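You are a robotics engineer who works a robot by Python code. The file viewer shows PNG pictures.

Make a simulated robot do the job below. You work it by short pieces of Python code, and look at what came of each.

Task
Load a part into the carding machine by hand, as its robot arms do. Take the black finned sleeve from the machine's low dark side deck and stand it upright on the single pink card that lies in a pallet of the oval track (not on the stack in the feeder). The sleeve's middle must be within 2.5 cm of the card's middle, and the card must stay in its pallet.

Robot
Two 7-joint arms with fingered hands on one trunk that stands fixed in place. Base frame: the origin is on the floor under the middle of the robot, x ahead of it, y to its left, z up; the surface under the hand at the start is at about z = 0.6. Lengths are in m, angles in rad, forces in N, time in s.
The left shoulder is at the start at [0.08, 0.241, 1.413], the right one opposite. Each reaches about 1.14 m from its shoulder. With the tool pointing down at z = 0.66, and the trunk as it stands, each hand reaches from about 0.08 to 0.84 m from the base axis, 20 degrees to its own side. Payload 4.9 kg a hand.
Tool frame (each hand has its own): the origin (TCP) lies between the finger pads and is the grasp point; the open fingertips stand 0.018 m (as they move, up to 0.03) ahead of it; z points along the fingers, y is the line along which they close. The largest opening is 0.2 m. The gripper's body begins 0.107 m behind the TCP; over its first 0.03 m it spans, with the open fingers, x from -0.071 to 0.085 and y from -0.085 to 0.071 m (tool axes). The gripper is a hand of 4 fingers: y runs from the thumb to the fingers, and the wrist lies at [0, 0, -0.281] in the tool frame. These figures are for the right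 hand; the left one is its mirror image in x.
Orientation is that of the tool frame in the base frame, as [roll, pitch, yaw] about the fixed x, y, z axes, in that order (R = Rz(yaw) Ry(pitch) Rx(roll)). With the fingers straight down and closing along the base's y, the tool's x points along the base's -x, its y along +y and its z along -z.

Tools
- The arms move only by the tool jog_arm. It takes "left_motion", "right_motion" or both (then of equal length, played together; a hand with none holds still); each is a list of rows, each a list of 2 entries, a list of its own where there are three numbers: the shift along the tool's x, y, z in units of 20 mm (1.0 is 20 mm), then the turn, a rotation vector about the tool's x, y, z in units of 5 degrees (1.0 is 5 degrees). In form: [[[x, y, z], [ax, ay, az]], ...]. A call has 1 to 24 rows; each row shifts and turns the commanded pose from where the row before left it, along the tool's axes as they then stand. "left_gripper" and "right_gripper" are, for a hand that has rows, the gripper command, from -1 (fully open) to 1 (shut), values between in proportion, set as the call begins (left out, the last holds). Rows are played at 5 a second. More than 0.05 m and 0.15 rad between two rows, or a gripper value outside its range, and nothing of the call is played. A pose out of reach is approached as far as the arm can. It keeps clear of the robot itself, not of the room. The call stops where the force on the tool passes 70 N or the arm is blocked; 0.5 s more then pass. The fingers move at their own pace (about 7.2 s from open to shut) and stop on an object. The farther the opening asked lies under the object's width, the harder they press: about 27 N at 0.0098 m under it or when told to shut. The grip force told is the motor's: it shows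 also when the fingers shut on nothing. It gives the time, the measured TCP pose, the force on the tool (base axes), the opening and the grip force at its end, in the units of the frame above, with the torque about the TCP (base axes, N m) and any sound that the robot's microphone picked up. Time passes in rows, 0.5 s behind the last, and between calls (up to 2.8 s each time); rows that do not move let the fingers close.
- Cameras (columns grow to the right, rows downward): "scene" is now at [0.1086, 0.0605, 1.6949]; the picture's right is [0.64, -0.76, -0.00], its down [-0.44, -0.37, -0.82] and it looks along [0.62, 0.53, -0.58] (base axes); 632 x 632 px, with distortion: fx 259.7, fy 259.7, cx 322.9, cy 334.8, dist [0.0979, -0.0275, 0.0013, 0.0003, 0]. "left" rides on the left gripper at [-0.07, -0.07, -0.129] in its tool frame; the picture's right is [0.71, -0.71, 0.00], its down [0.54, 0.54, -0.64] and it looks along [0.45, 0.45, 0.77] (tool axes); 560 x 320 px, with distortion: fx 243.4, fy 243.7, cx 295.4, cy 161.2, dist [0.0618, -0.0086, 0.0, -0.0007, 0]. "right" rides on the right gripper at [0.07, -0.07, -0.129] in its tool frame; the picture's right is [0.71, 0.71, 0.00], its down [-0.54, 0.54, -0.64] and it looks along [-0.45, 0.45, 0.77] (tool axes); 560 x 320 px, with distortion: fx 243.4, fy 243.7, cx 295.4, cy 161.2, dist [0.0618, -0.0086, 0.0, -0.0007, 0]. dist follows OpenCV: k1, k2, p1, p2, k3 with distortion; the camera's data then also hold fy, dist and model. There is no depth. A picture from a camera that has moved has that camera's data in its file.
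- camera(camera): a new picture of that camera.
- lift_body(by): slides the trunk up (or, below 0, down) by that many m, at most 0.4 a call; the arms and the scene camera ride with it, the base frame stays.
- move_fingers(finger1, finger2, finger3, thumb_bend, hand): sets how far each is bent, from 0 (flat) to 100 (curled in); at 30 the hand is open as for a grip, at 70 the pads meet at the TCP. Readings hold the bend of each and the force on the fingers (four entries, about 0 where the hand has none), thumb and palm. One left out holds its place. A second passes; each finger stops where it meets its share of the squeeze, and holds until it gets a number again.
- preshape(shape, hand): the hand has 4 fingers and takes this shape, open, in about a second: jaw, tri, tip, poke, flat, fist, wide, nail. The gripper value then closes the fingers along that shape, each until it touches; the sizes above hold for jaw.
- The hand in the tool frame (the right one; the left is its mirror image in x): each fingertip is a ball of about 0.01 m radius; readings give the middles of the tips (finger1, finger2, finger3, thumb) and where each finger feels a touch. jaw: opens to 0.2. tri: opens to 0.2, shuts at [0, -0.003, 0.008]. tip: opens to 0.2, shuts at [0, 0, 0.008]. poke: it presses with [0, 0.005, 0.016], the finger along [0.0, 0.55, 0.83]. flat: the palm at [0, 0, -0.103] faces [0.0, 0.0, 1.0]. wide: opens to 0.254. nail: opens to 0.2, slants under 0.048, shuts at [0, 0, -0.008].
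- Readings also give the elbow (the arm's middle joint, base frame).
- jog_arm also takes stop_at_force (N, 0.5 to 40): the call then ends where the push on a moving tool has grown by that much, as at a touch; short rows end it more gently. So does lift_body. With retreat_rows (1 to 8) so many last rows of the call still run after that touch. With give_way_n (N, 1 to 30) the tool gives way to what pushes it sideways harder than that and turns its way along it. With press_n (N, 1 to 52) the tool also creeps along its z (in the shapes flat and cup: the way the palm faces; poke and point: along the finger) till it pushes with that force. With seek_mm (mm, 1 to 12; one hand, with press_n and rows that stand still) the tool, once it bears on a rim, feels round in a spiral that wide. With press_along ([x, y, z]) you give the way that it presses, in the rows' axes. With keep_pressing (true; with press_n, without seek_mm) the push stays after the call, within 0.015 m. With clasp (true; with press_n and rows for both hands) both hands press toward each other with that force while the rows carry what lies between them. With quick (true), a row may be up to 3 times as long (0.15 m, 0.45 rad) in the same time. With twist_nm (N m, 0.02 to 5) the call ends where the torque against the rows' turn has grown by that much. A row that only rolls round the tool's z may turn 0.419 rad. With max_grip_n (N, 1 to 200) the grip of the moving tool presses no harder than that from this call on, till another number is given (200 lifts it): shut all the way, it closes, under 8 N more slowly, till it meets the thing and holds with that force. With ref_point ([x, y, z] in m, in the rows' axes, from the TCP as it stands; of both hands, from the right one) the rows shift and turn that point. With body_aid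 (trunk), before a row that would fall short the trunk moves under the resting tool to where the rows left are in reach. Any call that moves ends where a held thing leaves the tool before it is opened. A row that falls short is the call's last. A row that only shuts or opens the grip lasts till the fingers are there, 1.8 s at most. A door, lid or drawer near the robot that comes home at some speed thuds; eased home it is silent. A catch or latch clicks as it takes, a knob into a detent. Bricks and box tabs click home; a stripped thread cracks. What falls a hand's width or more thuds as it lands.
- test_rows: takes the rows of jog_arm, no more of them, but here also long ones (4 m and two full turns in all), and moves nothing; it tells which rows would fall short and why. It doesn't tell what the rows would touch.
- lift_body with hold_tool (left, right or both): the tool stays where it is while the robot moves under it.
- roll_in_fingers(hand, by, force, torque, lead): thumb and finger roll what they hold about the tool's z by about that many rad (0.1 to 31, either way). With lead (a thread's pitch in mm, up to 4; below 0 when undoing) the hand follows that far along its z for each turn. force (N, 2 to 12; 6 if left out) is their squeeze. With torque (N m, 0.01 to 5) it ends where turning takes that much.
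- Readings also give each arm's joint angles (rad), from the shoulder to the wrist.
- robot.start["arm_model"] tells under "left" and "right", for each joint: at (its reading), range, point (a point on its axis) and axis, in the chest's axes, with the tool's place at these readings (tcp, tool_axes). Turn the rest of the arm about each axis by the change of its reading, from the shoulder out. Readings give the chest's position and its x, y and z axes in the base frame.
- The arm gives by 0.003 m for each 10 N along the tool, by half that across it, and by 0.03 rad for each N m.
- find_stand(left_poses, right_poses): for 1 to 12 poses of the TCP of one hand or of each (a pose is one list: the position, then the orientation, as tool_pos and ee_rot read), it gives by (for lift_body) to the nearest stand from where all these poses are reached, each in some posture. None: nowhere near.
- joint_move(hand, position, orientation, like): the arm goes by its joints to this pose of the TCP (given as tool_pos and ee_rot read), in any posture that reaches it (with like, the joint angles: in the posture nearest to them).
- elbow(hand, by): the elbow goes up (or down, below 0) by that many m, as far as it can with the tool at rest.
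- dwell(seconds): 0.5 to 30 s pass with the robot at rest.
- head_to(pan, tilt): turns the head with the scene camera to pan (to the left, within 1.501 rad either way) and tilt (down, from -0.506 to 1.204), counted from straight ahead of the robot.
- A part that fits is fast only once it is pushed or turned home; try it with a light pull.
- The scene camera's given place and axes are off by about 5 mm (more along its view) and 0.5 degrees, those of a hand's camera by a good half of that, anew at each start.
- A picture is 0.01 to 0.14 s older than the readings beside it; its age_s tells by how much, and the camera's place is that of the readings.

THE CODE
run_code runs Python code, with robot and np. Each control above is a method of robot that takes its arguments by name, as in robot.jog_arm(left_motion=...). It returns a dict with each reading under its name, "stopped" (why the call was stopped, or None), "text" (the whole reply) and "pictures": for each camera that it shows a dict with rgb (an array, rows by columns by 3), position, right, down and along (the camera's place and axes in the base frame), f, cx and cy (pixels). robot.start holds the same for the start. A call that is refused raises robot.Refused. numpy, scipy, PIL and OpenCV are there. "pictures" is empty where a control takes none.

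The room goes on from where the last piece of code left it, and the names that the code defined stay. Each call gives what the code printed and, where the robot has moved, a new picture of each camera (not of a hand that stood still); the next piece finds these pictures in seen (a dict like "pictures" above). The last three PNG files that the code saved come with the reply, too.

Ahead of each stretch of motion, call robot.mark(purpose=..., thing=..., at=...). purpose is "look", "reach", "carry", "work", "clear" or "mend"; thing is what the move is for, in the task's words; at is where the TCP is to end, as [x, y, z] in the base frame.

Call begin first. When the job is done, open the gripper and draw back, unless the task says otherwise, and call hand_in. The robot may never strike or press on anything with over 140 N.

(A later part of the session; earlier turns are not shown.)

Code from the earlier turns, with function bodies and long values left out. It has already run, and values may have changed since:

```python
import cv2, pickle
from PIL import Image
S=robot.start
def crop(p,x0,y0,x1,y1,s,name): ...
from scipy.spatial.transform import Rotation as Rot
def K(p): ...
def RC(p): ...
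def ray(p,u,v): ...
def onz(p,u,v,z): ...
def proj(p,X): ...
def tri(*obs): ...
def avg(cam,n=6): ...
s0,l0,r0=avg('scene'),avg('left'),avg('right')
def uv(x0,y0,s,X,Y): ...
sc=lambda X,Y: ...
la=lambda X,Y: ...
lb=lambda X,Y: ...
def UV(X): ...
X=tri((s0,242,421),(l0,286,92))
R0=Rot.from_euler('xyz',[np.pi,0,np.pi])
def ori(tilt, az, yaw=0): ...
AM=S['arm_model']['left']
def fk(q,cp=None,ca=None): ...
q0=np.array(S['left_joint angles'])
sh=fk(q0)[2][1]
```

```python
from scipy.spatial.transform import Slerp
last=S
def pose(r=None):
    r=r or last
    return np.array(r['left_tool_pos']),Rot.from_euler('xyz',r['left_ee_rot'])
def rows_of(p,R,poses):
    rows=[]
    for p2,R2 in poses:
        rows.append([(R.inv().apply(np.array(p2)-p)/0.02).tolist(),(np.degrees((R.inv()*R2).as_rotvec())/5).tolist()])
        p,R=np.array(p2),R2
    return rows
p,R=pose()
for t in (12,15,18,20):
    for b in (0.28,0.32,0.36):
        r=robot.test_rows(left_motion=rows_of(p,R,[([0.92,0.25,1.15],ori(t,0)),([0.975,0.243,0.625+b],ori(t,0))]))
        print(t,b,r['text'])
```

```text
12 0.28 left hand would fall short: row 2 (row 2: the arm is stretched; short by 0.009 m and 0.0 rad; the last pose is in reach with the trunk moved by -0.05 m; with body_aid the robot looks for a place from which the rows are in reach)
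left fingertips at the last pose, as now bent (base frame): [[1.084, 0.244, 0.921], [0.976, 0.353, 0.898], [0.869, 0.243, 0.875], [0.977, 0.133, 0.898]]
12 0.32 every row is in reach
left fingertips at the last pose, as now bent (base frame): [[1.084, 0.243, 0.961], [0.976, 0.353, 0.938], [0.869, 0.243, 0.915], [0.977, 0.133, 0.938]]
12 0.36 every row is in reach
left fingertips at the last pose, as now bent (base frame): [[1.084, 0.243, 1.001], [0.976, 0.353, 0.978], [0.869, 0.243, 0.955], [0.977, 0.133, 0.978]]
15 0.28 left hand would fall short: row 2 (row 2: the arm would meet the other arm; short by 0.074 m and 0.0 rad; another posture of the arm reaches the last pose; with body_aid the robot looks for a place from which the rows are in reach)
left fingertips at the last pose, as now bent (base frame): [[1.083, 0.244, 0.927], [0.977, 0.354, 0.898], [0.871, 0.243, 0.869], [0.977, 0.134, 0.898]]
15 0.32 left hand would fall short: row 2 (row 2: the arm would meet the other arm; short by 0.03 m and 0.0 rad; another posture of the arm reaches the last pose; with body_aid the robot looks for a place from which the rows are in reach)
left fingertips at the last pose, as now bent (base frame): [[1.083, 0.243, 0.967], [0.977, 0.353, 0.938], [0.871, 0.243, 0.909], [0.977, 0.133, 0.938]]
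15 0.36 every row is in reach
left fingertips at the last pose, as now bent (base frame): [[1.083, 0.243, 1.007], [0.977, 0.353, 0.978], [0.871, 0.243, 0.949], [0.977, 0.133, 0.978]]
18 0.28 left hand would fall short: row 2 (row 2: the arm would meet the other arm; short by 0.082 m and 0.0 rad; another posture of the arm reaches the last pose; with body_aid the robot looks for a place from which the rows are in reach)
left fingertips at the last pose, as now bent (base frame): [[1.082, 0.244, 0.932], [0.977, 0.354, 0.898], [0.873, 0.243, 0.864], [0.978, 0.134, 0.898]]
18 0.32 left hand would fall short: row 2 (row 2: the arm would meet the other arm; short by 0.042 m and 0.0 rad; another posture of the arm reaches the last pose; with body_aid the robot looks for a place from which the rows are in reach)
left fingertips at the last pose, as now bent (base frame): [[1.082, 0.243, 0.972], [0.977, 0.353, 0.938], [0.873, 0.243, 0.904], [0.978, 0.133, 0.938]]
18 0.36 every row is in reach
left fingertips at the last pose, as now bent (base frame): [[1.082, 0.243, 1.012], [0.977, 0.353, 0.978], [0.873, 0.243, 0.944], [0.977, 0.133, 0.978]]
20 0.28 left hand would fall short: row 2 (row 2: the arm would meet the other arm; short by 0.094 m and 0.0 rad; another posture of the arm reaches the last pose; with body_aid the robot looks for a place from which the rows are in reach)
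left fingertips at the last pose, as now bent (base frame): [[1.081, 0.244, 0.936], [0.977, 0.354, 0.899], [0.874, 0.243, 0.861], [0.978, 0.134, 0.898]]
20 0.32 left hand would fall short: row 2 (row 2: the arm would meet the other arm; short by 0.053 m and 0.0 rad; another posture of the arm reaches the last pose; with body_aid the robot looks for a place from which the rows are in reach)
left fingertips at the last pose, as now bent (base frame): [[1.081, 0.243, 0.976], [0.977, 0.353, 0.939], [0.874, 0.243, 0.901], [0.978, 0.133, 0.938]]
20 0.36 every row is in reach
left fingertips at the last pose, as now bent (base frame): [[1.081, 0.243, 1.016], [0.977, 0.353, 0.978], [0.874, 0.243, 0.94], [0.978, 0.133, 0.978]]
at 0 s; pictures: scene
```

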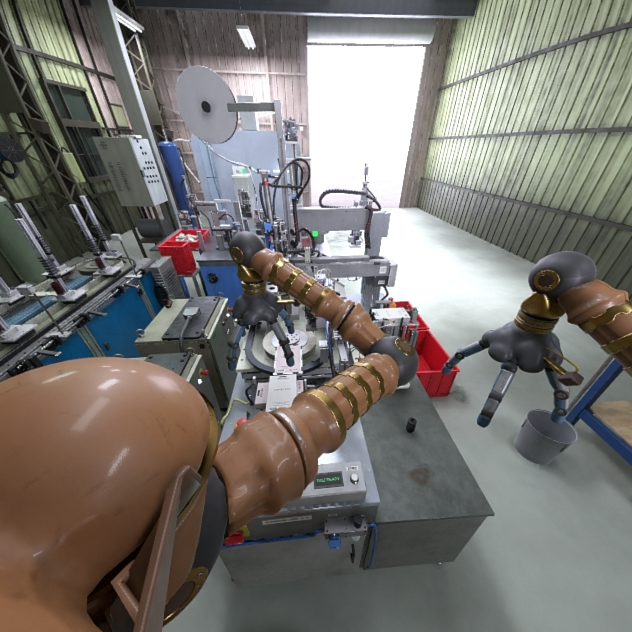

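```python
pb=onz(r0,401,132,0.75);print('post base',pb,UV(pb))
for z in (0.9,0.95,1.0,1.05,1.1,1.2): print(z,proj(s0,[pb[0],pb[1],z]),proj(r0,[pb[0],pb[1],z]))
def XY(u,v,z): return np.array([(u+v)/2**.5,(u-v)/2**.5,z])
from math import comb
def bez(pts,R1,R2,n,ease=True):
    pts=np.array(pts,float);m=len(pts)-1
    t=np.linspace(0,1,400);C=sum(comb(m,i)*np.outer((1-t)**(m-i)*t**i,pts[i]) for i in range(m+1))
    L=np.r_[0,np.cumsum(np.linalg.norm(np.diff(C,axis=0),axis=1))]
    s=np.arange(1,n+1)/n
    if ease: s=0.25*s+0.75*(3*s**2-2*s**3)
    sl=Slerp([0,1],Rot.concatenate([R1,R2]))
    return [(np.array([np.interp(a*L[-1],L,C[:,k]) for k in range(3)]),sl(min(a,1))) for a in s]
G=ori(12,0)
p,R=pose()
path=bez([p,XY(0.68,0.2,1.24),XY(0.78,0.46,1.2),[0.955,0.243,1.08]],R,G,22)
L1=rows_of(p,R,path)
pr=np.array(S['right_tool_pos']);Rr=Rot.from_euler('xyz',S['right_ee_rot'])
R1=rows_of(pr,Rr,bez([pr,pr+[0,-0.15,0]],Rr,Rr,22))
print(max(np.linalg.norm(r[0])*.02 for r in L1))
print(np.array([UV(a) for a,b in path]))
fin=rows_of(*path[-1],[([0.972,0.243,0.975],G)])
print(robot.test_rows(left_motion=L1+fin)['text'])
print(robot.test_rows(left_motion=L1+fin,right_motion=R1+[[[0,0,0],[0,0,0]]])['text'])
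```

```text
post base [0.7059 0.4608 0.75  ] [0.8249 0.1733 0.75  ]
0.9 [[343.2377 393.5699]] [[421.5289 165.9196]]
0.95 [[343.7547 384.6645]] [[430.3824 180.3881]]
1.0 [[344.3055 375.2726]] [[440.6588 197.0708]]
1.05 [[344.894  365.3462]] [[452.7431 216.5529]]
1.1 [[345.525  354.8299]] [[467.1706 239.651 ]]
1.2 [[346.9368 331.7575]] [[506.4335 301.9188]]
0.04105944679845913
[[ 0.7501 -0.0759  1.2214]
 [ 0.7466 -0.0603  1.2223]
 [ 0.7423 -0.0397  1.2233]
 [ 0.7379 -0.0146  1.2243]
 [ 0.7337  0.0144  1.225 ]
 [ 0.7303  0.047   1.2253]
 [ 0.7281  0.0824  1.225 ]
 [ 0.7273  0.1201  1.2238]
 [ 0.7283  0.1594  1.2215]
 [ 0.7313  0.1996  1.218 ]
 [ 0.7363  0.2401  1.213 ]
 [ 0.7432  0.28    1.2065]
 [ 0.7521  0.3187  1.1983]
 [ 0.7626  0.3553  1.1883]
 [ 0.7744  0.3891  1.1764]
 [ 0.7871  0.4193  1.1629]
 [ 0.8002  0.4453  1.1479]
 [ 0.8129  0.4664  1.1319]
 [ 0.8247  0.4823  1.1158]
 [ 0.8346  0.4932  1.1009]
 [ 0.8422  0.4999  1.0885]
 [ 0.8471  0.5035  1.08  ]]
every row is in reach
left fingertips at the last pose, as now bent (base frame): [[1.081, 0.243, 0.991], [0.973, 0.353, 0.968], [0.866, 0.243, 0.945], [0.973, 0.133, 0.968]]
every row is in reach
left fingertips at the last pose, as now bent (base frame): [[1.081, 0.243, 0.991], [0.973, 0.353, 0.968], [0.866, 0.243, 0.945], [0.973, 0.133, 0.968]]
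right fingertips at the last pose, as now bent (base frame): [[0.603, -0.119, 1.218], [0.712, -0.01, 1.218], [0.821, -0.119, 1.218], [0.712, -0.229, 1.218]]
at 0 s; pictures: scene
```

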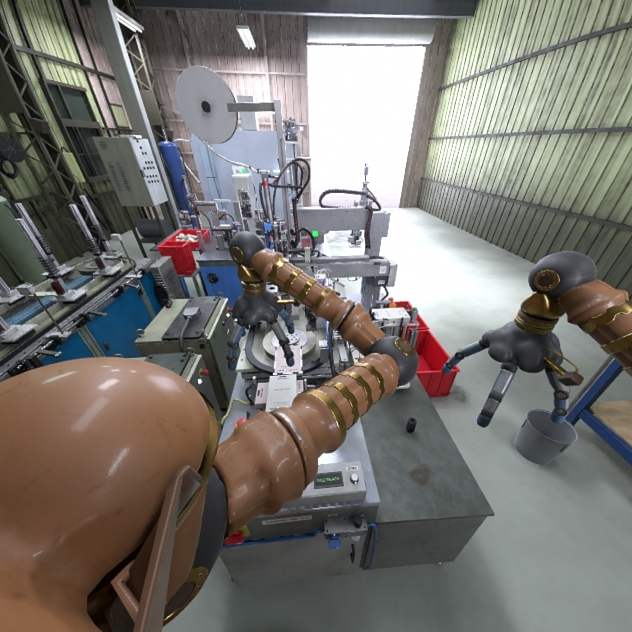

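```python
crop(s0,295,255,385,395,9,'a.png')
crop(r0,360,110,460,290,7,'b.png')
```

```text
at 0 s; pictures: a.png, b.png
```

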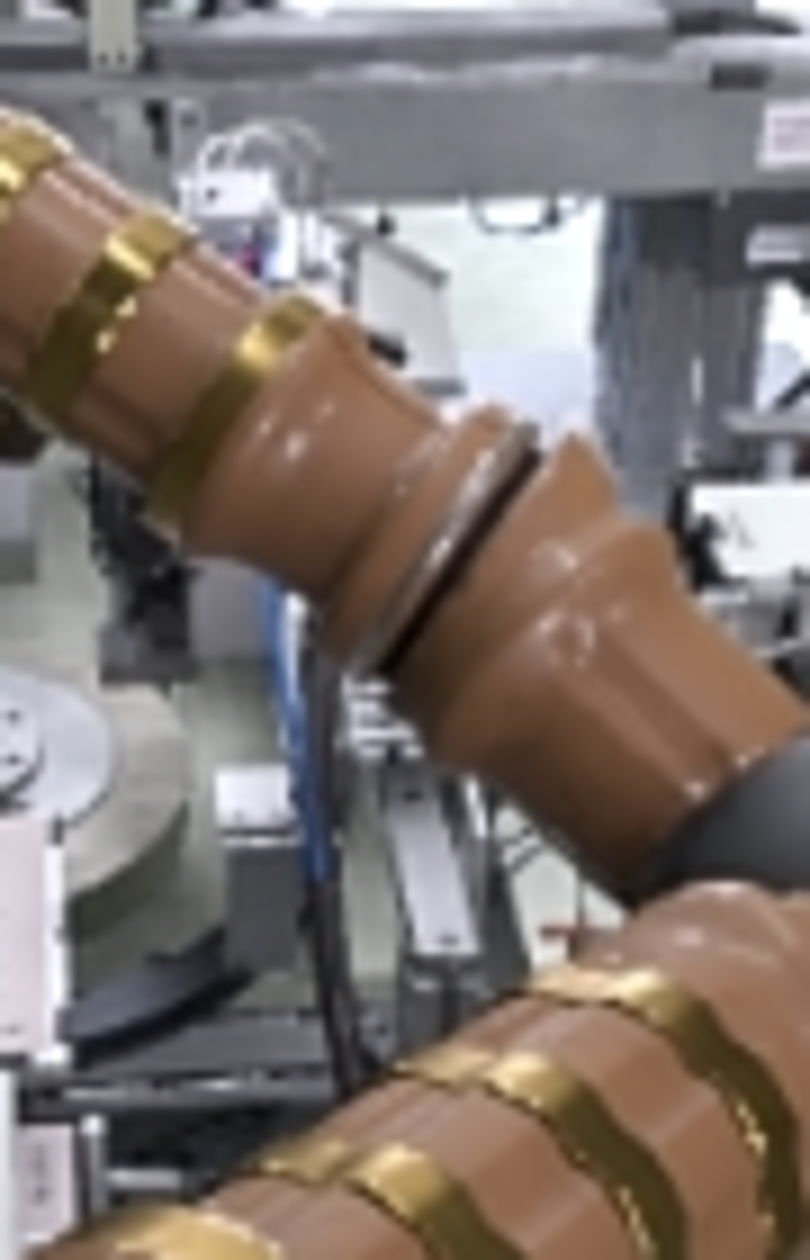

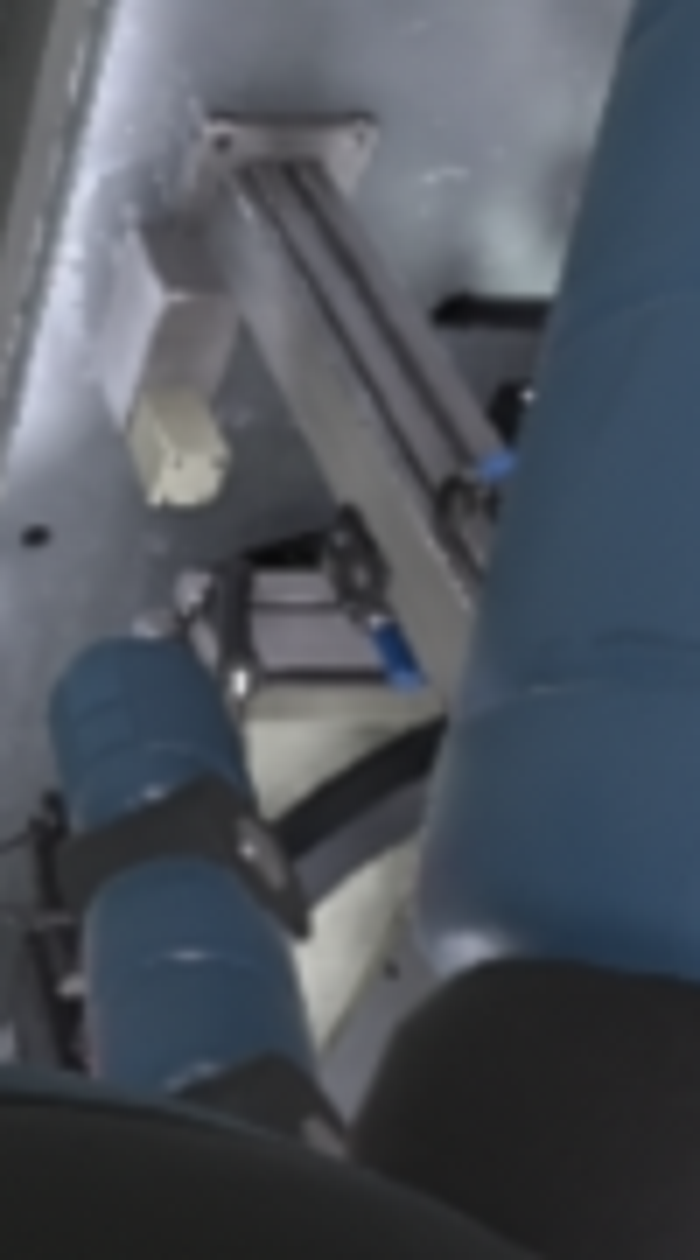

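```python
path=bez([p,XY(0.62,0.17,1.24),XY(0.72,0.44,1.2),[0.955,0.243,1.08]],R,G,22)
print(np.array([UV(a) for a,b in path])[4:14])
L1=rows_of(p,R,path)
t=robot.test_rows(left_motion=L1,right_motion=R1)['text'];print(t,max(np.linalg.norm(r[0])*.02 for r in L1))
if t.startswith('every row'):
    robot.mark(purpose='reach',thing='black finned sleeve',at=[0.955,0.243,1.08])
    last=robot.jog_arm(left_motion=L1,right_motion=R1,left_gripper=0.1)
    print(last['text'])
```

```text
[[0.7129 0.0121 1.2251]
 [0.7041 0.0448 1.2253]
 [0.697  0.0809 1.2247]
 [0.6921 0.1196 1.223 ]
 [0.69   0.1603 1.22  ]
 [0.6911 0.202  1.2156]
 [0.6955 0.2439 1.2095]
 [0.7034 0.2849 1.2017]
 [0.7144 0.3243 1.1922]
 [0.7282 0.361  1.1808]]
every row is in reach
left fingertips at the last pose, as now bent (base frame): [[1.064, 0.243, 1.096], [0.956, 0.353, 1.073], [0.849, 0.243, 1.05], [0.956, 0.133, 1.073]]
right fingertips at the last pose, as now bent (base frame): [[0.603, -0.119, 1.218], [0.712, -0.01, 1.218], [0.821, -0.119, 1.218], [0.712, -0.229, 1.218]] 0.04254017194889913
time: 5.5
left_tool_pos: [0.9548, 0.242, 1.0809]
left_ee_rot: [3.139, 0.208, -3.138]
left_ft_force: [0.8, -0.2, 0.3]
left_wrist_torque: [-0.01, 0.0, -0.04]
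left_finger_gap: 0.0883
left_finger_force: 0.1
left_shape: jaw
left_bend: [52.0, 52.0, 52.0, 52.0]
left_finger forces: [0.0, 0.0, 0.0, 0.0, 0.0, 0.0]
left_fingertips: [[-0.0539, 0.0002, 0.0088], [0.0003, 0.0544, 0.0082], [0.0548, 0.0001, 0.0076], [0.0001, -0.0547, 0.0077]]
left_joint angles: [-0.428, 1.471, 1.503, 0.897, -1.356, -1.37, 1.098]
left_elbow: [0.5015, 0.0953, 1.3696]
right_tool_pos: [0.7107, -0.1186, 1.2265]
right_ee_rot: [3.141, -0.001, -3.14]
right_ft_force: [0.1, 0.3, -0.5]
right_wrist_torque: [-0.01, 0.0, -0.03]
right_finger_gap: 0.2001
right_finger_force: 0.0
right_shape: jaw
right_bend: [30.0, 30.0, 30.0, 30.0]
right_finger forces: [0.1, 0.0, 0.0, 0.0, 0.0, 0.0]
right_fingertips: [[0.1087, -0.0005, 0.0084], [0.0001, 0.1091, 0.0078], [-0.1092, 0.0001, 0.0077], [0.0003, -0.1099, 0.0082]]
right_joint angles: [0.588, 1.602, -1.384, 1.658, 1.614, -1.754, -0.496]
right_elbow: [0.4722, -0.4531, 1.4305]
left joints allow a turn about the tool's z of: [4.189, -1.745]
right joints allow a turn about the tool's z of: [3.491, -2.443]
trunk travel left (down, up): [-0.431, 0.409]
chest position: [0.0093, -0.0015, 1.412]
chest axes: [[1.0, 0.0, -0.0061], [0.0, 1.0, 0.0008], [0.0061, -0.0008, 1.0]]
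head pan, tilt: [0.7, 0.613]
at 6 s; pictures: scene, right, left
```

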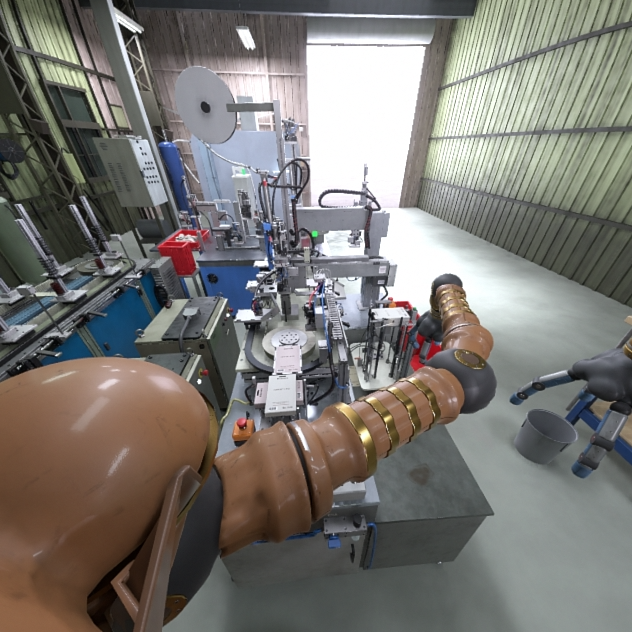

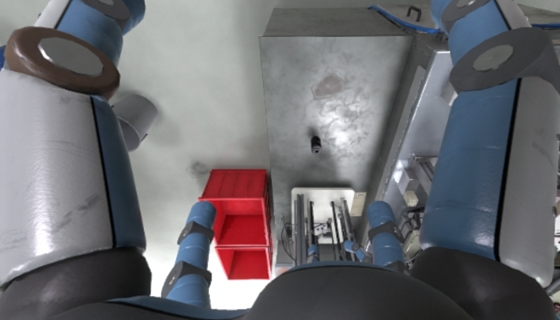

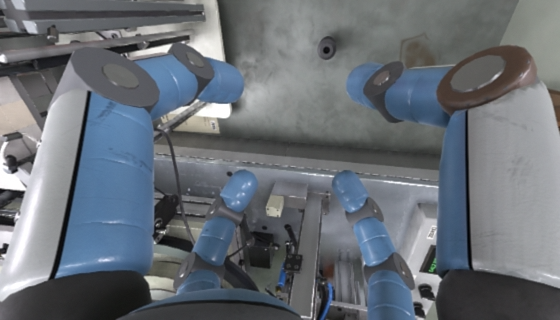

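```python
s1,l1,r1=avg('scene'),avg('left'),avg('right')
crop(s1,230,260,380,430,7,'a.png')
crop(s1,265,335,310,380,22,'b.png')
a=Image.fromarray(l1['rgb'][28:68,307:347]).resize((600,600),Image.BICUBIC);b=Image.fromarray(r1['rgb'][125:165,296:336]).resize((600,600),Image.BICUBIC)
Image.fromarray(np.hstack([a,b])).save('c.png')
```

```text
at 6 s; pictures: a.png, b.png, c.png
```

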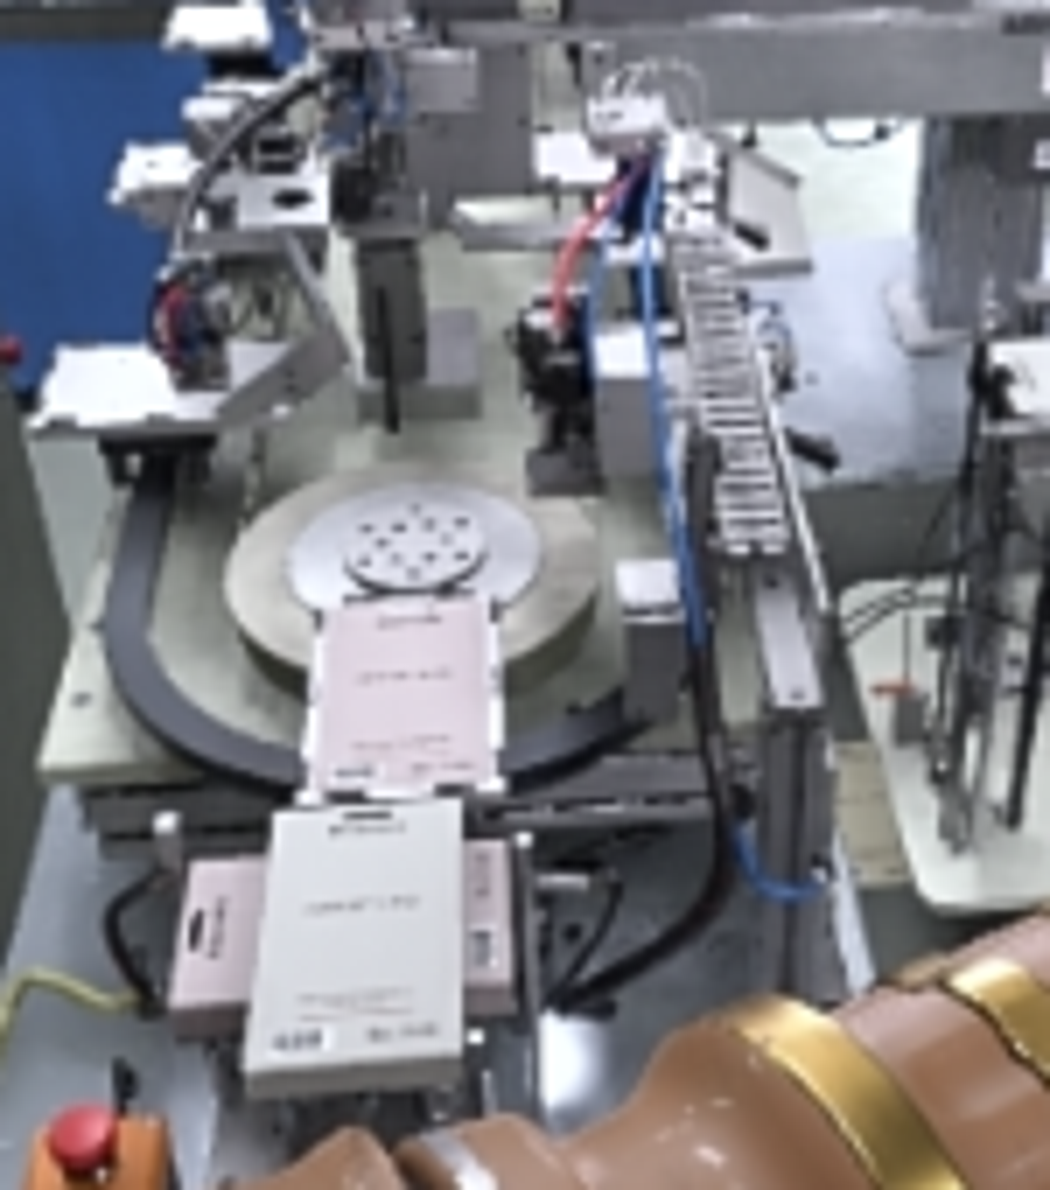

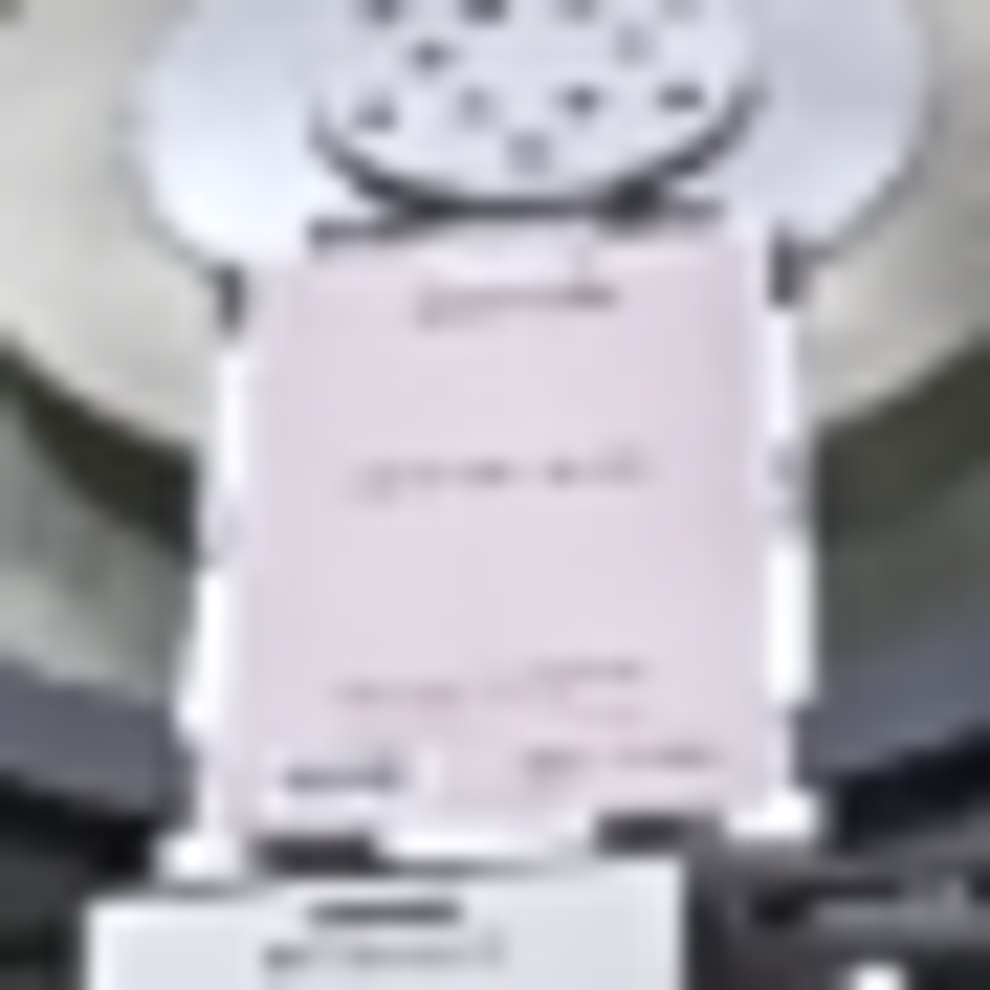

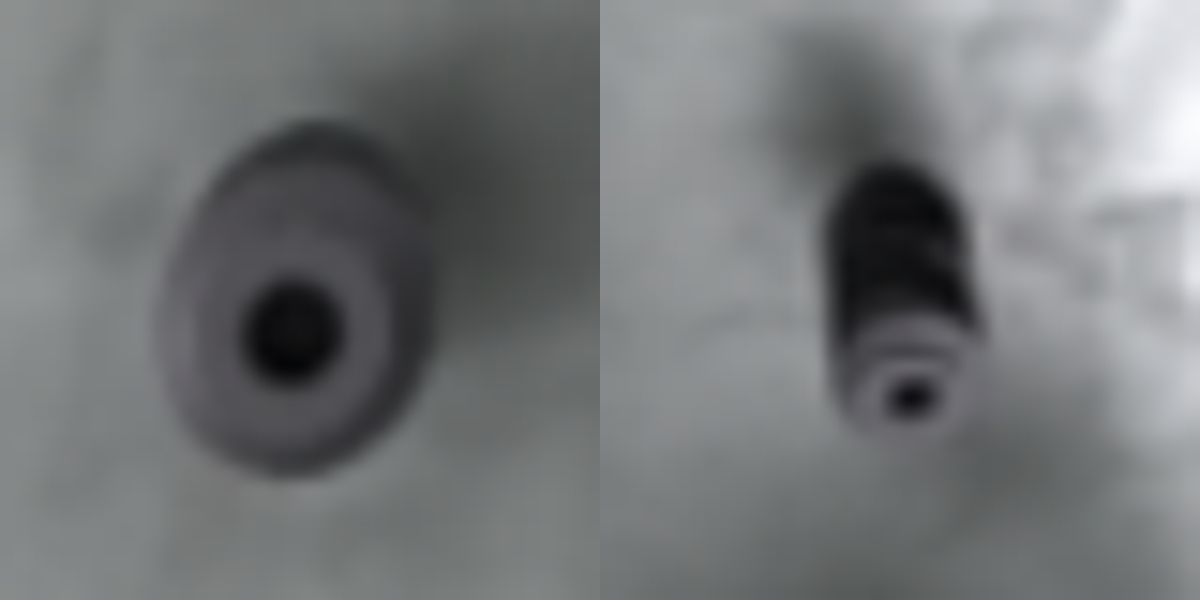

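```python
o_s0=(s0,*uv(391,405,20,430,297));o_r0=(r0,*uv(266,98,20,396,535));o_l1=(l1,*uv(307,28,15,293,333));o_r1=(r1,*uv(296,125,15,311,397))
print(tri(o_s0,o_r0,o_l1,o_r1),tri(o_r0,o_l1,o_r1))
robot.mark(purpose='reach',thing='black finned sleeve',at=[0.955,0.243,0.73])
last=robot.lift_body(by=-0.35);print(last['text'])
s2,l2,r2=avg('scene'),avg('left'),avg('right')
crop(l2,180,40,420,240,5,'a.png')
crop(r2,230,130,400,290,6,'b.png')
crop(s2,200,150,400,350,6,'c.png')
```

```text
(array([0.9622, 0.239 , 0.6669]), [0.007, 0.0027, 0.0035, 0.0026]) (array([0.9609, 0.235 , 0.6712]), [0.0006, 0.0014, 0.0011])
time: 10.2
left_tool_pos: [0.9551, 0.2436, 0.7324]
left_ee_rot: [3.139, 0.208, -3.138]
left_ft_force: [0.2, 0.4, 0.0]
left_wrist_torque: [-0.04, 0.03, 0.02]
left_finger_gap: 0.0883
left_finger_force: 0.1
left_shape: jaw
left_bend: [52.0, 52.0, 52.0, 52.0]
left_finger forces: [0.0, 0.0, 0.0, 0.1, 0.0, 0.0]
left_fingertips: [[-0.0539, 0.0002, 0.0088], [0.0003, 0.0544, 0.0082], [0.0548, 0.0001, 0.0076], [0.0001, -0.0547, 0.0077]]
left_joint angles: [-0.424, 1.468, 1.496, 0.89, -1.353, -1.372, 1.103]
left_elbow: [0.5039, 0.0934, 1.0204]
right_tool_pos: [0.7117, -0.1186, 0.8767]
right_ee_rot: [3.141, -0.001, -3.14]
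right_ft_force: [-0.1, 0.0, -0.4]
right_wrist_torque: [-0.01, 0.0, 0.01]
right_finger_gap: 0.2001
right_finger_force: 0.1
right_shape: jaw
right_bend: [30.0, 30.0, 30.0, 30.0]
right_finger forces: [0.0, 0.0, 0.0, 0.0, 0.0, 0.0]
right_fingertips: [[0.1087, -0.0005, 0.0084], [0.0001, 0.1091, 0.0078], [-0.1092, 0.0001, 0.0077], [0.0003, -0.1099, 0.0082]]
right_joint angles: [0.586, 1.607, -1.391, 1.649, 1.618, -1.747, -0.501]
right_elbow: [0.4754, -0.4558, 1.0874]
trunk travel left (down, up): [-0.081, 0.759]
chest position: [0.0064, -0.001, 1.0631]
chest axes: [[1.0, 0.0, -0.006], [0.0, 1.0, 0.0008], [0.006, -0.0008, 1.0]]
head pan, tilt: [0.7, 0.613]
at 10 s; pictures: scene, right, left, a.png, b.png, c.png
```

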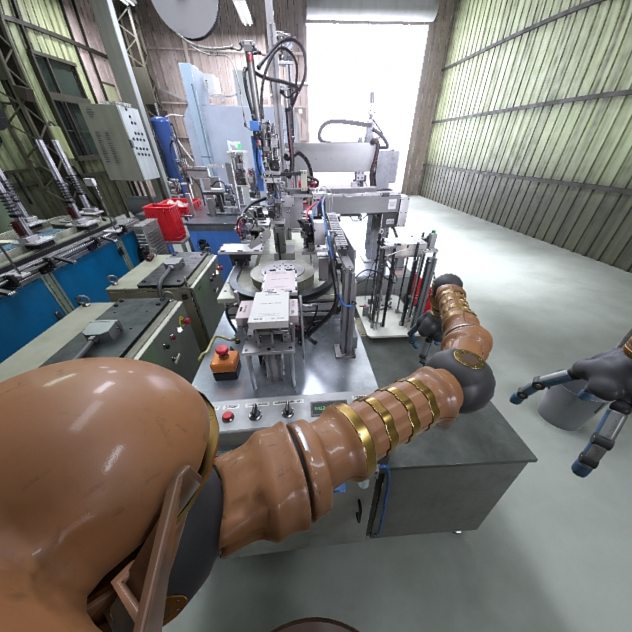

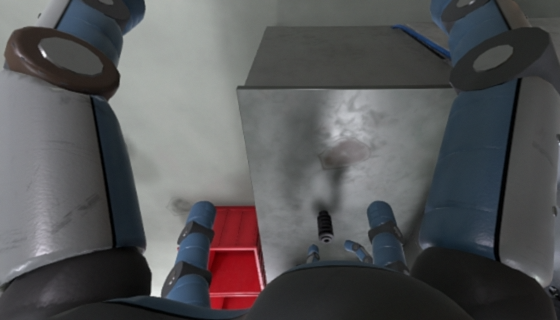

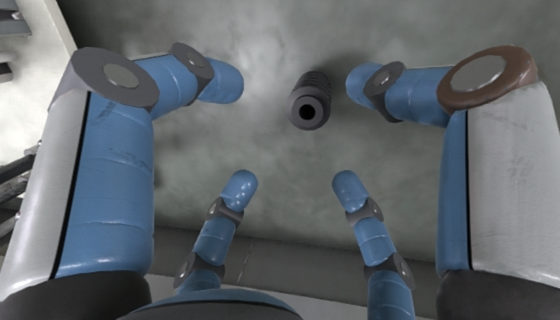

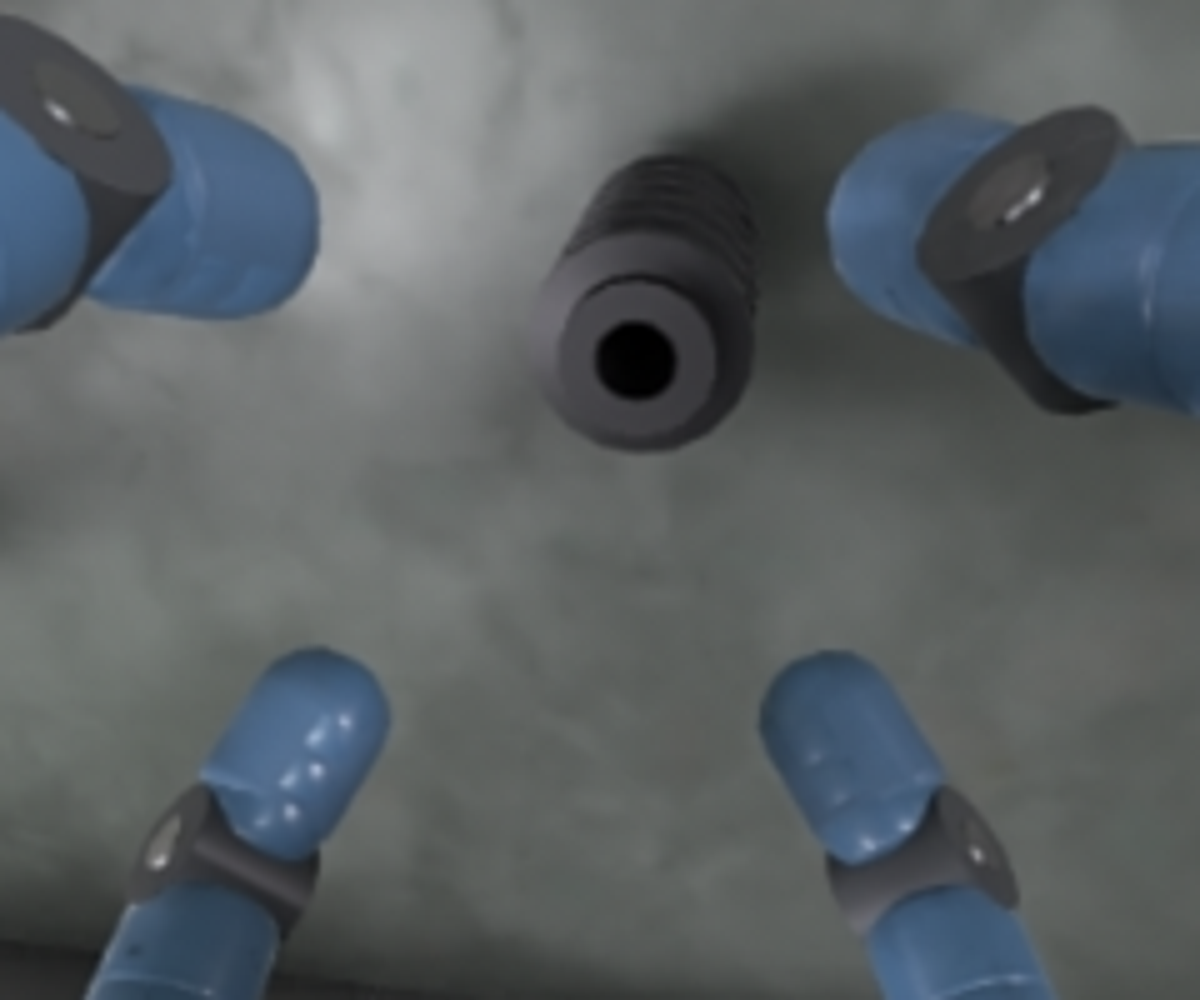

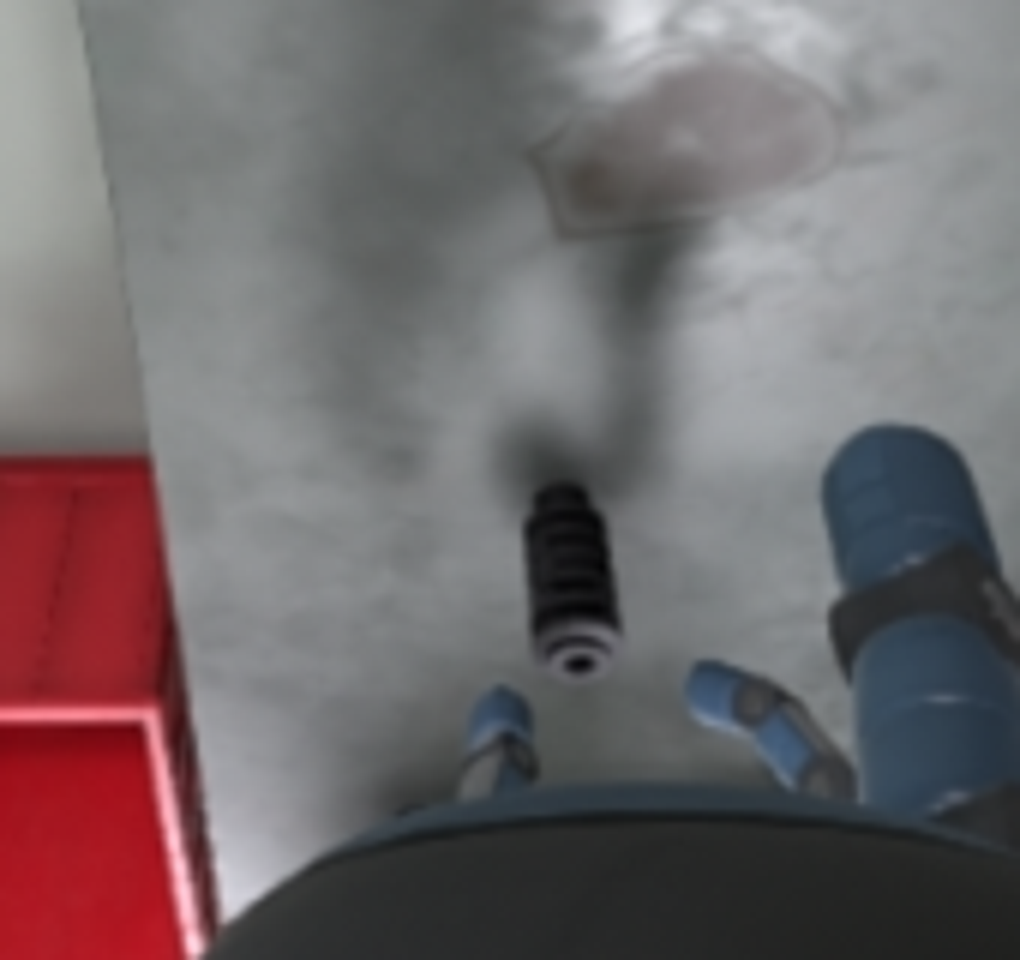

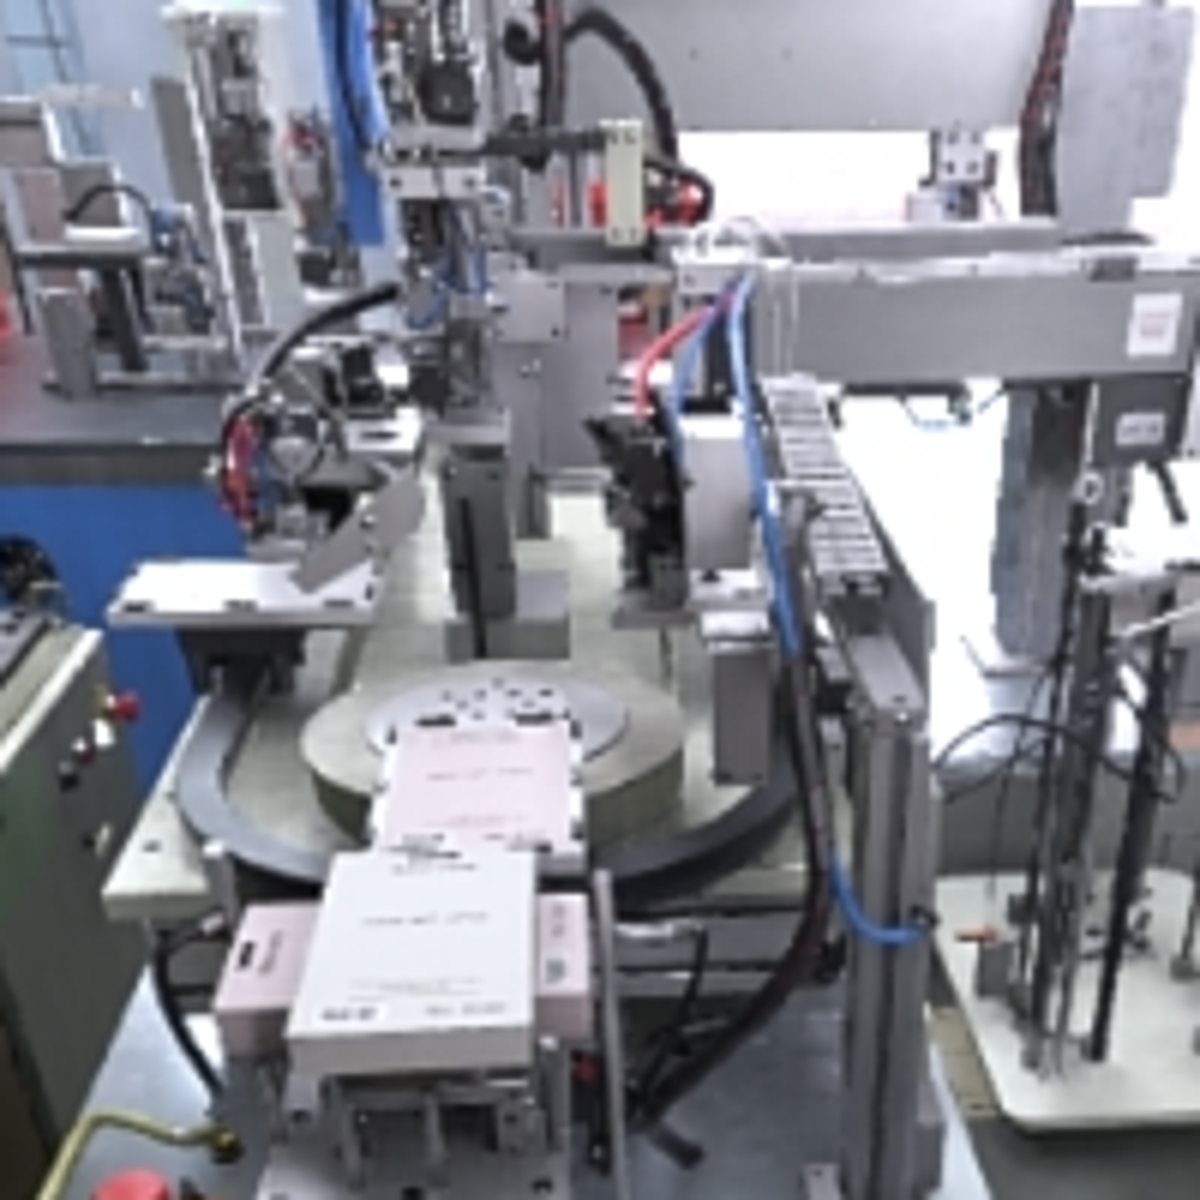

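```python
o_l2=(l2,*uv(180,40,5,636,360));o_r2=(r2,*uv(230,130,6,578,663))
print(tri(o_l2,o_r2),tri(o_l2,o_l1),tri(o_l2,o_l1,o_r0,o_r1,o_r2),tri(o_r0,o_r1,o_r2))
for z in (0.665,0.67,0.675,0.68): print(z,onz(*o_l2,z))
p,R=pose()
tips=p+R.apply(np.array(last['left_fingertips']));print(tips)
print((proj(l2,tips)+.5-[180,40])*5); print((proj(r2,tips)+.5-[230,130])*6)
print('cam in tool',R.inv().apply(l2['position']-p))
def overlay(pic,box,s,curves,name):
    x0,y0,x1,y1=box
    im=np.array(Image.fromarray(pic['rgb'][y0:y1,x0:x1]).resize(((x1-x0)*s,(y1-y0)*s),Image.BICUBIC))
    im=(255*(im/255.)**0.6).astype(np.uint8)
    for c in curves:
        for q in (proj(pic,c)+.5-[x0,y0])*s: cv2.circle(im,(int(q[0]),int(q[1])),1,(255,0,0),-1)
    Image.fromarray(im).save(name)
def circ(c,r,n=40):
    a=np.linspace(0,2*np.pi,n,endpoint=False);return np.array(c)+r*np.c_[np.cos(a),np.sin(a),0*a]
def ball(pic,c,r,n=40):
    d=c-pic['position'];d/=np.linalg.norm(d);e1=np.cross(d,[0,0,1]);e1/=np.linalg.norm(e1);e2=np.cross(d,e1)
    a=np.linspace(0,2*np.pi,n,endpoint=False);return c+r*(np.outer(np.cos(a),e1)+np.outer(np.sin(a),e2))
T=tri(o_l2,o_r2)[0];Tl=onz(*o_l2,T[2]);Tr=onz(*o_r2,T[2])
overlay(l2,(180,40,420,240),5,[ball(l2,t,0.01) for t in tips]+[circ(Tl,0.0125),circ(Tl-[0,0,.01],0.018),circ([Tl[0],Tl[1],0.615],0.018)],'a.png')
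overlay(r2,(295,195,365,260),14,[ball(r2,t,0.01) for t in tips]+[circ(Tr,0.0125),circ([Tr[0],Tr[1],0.6],0.011)],'b.png')
```

```text
(array([0.9593, 0.2369, 0.6751]), [0.0009, 0.0009]) (array([0.9608, 0.2344, 0.685 ]), [0.0001, 0.0001]) (array([0.9598, 0.235 , 0.6745]), [0.0028, 0.0007, 0.0013, 0.0028, 0.001]) (array([0.9581, 0.2319, 0.6773]), [0.0008, 0.0016, 0.0012])
0.665 [0.9568 0.2409 0.665 ]
0.67 [0.9577 0.2393 0.67  ]
0.675 [0.9587 0.2376 0.675 ]
0.68 [0.9597 0.236  0.68  ]
[[1.0097 0.244  0.7349]
 [0.9563 0.298  0.7245]
 [0.9031 0.2435 0.7136]
 [0.9568 0.1889 0.7247]]
[[250.9122 257.6917]
 [335.5349 719.0492]
 [819.3726 721.9576]
 [904.4981 256.3889]]
[[508.4912 863.9789]
 [701.4385 838.4017]
 [721.1755 705.2098]
 [512.635  731.7834]]
cam in tool [-0.0703 -0.071  -0.1291]
at 10 s; pictures: a.png, b.png
```

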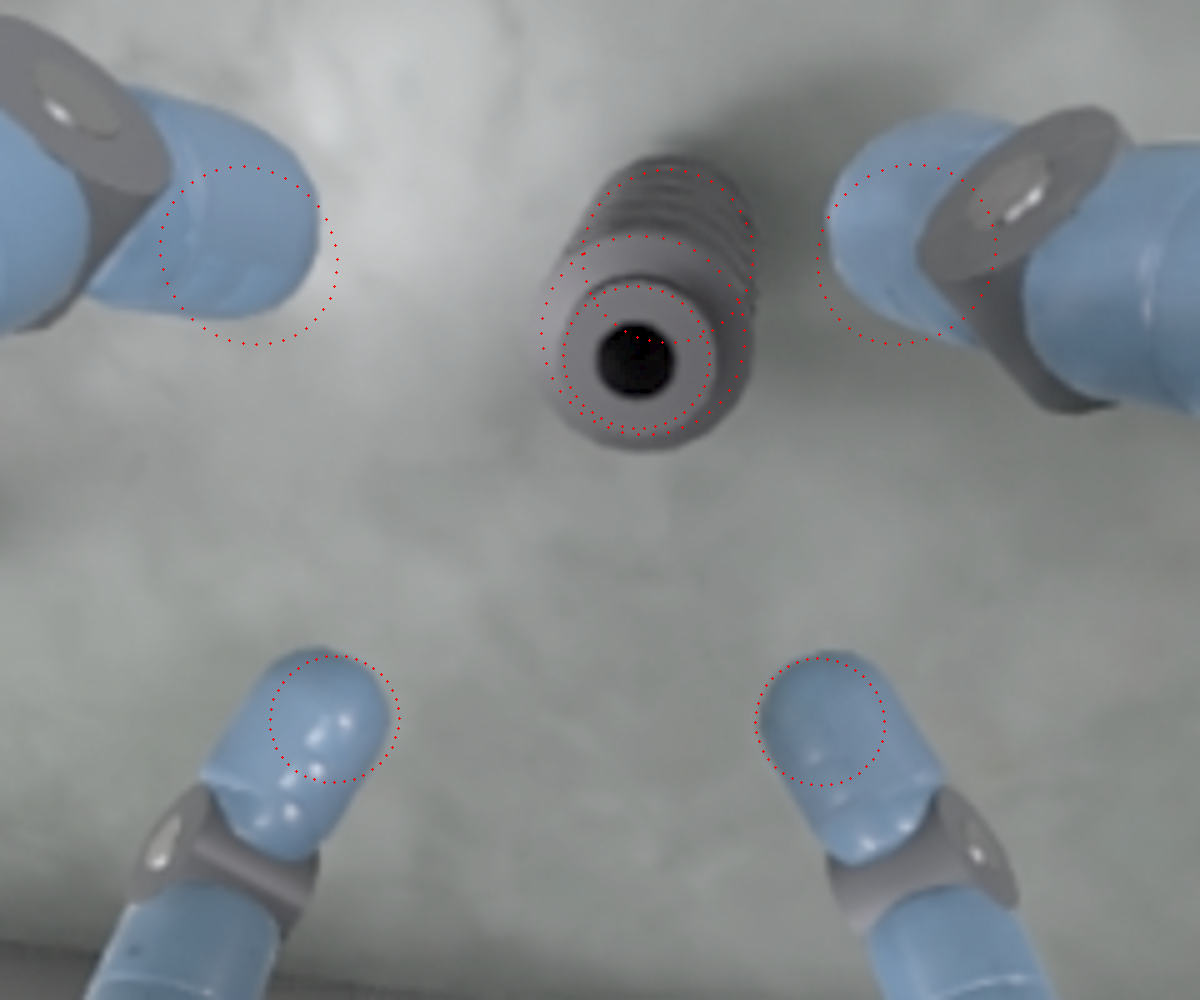

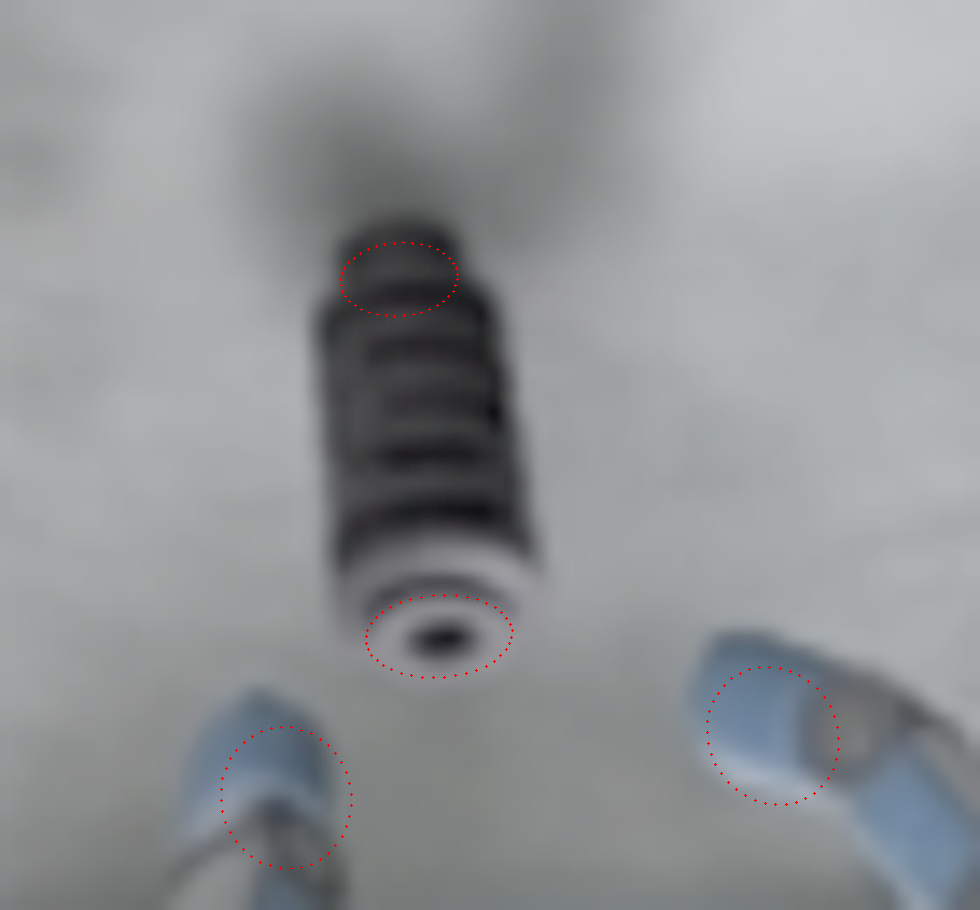

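```python
crop(s2,230,255,310,335,14,'a.png')
crop(s1,245,335,325,420,13,'b.png')
a=Image.fromarray(s0['rgb'][300:390,215:305]).resize((720,720),Image.BICUBIC);b=Image.fromarray(s0['rgb'][345:435,430:580]).resize((1200,720),Image.BICUBIC)
Image.fromarray(np.hstack([a,b])).save('c.png')
```

```text
at 10 s; pictures: a.png, b.png, c.png
```

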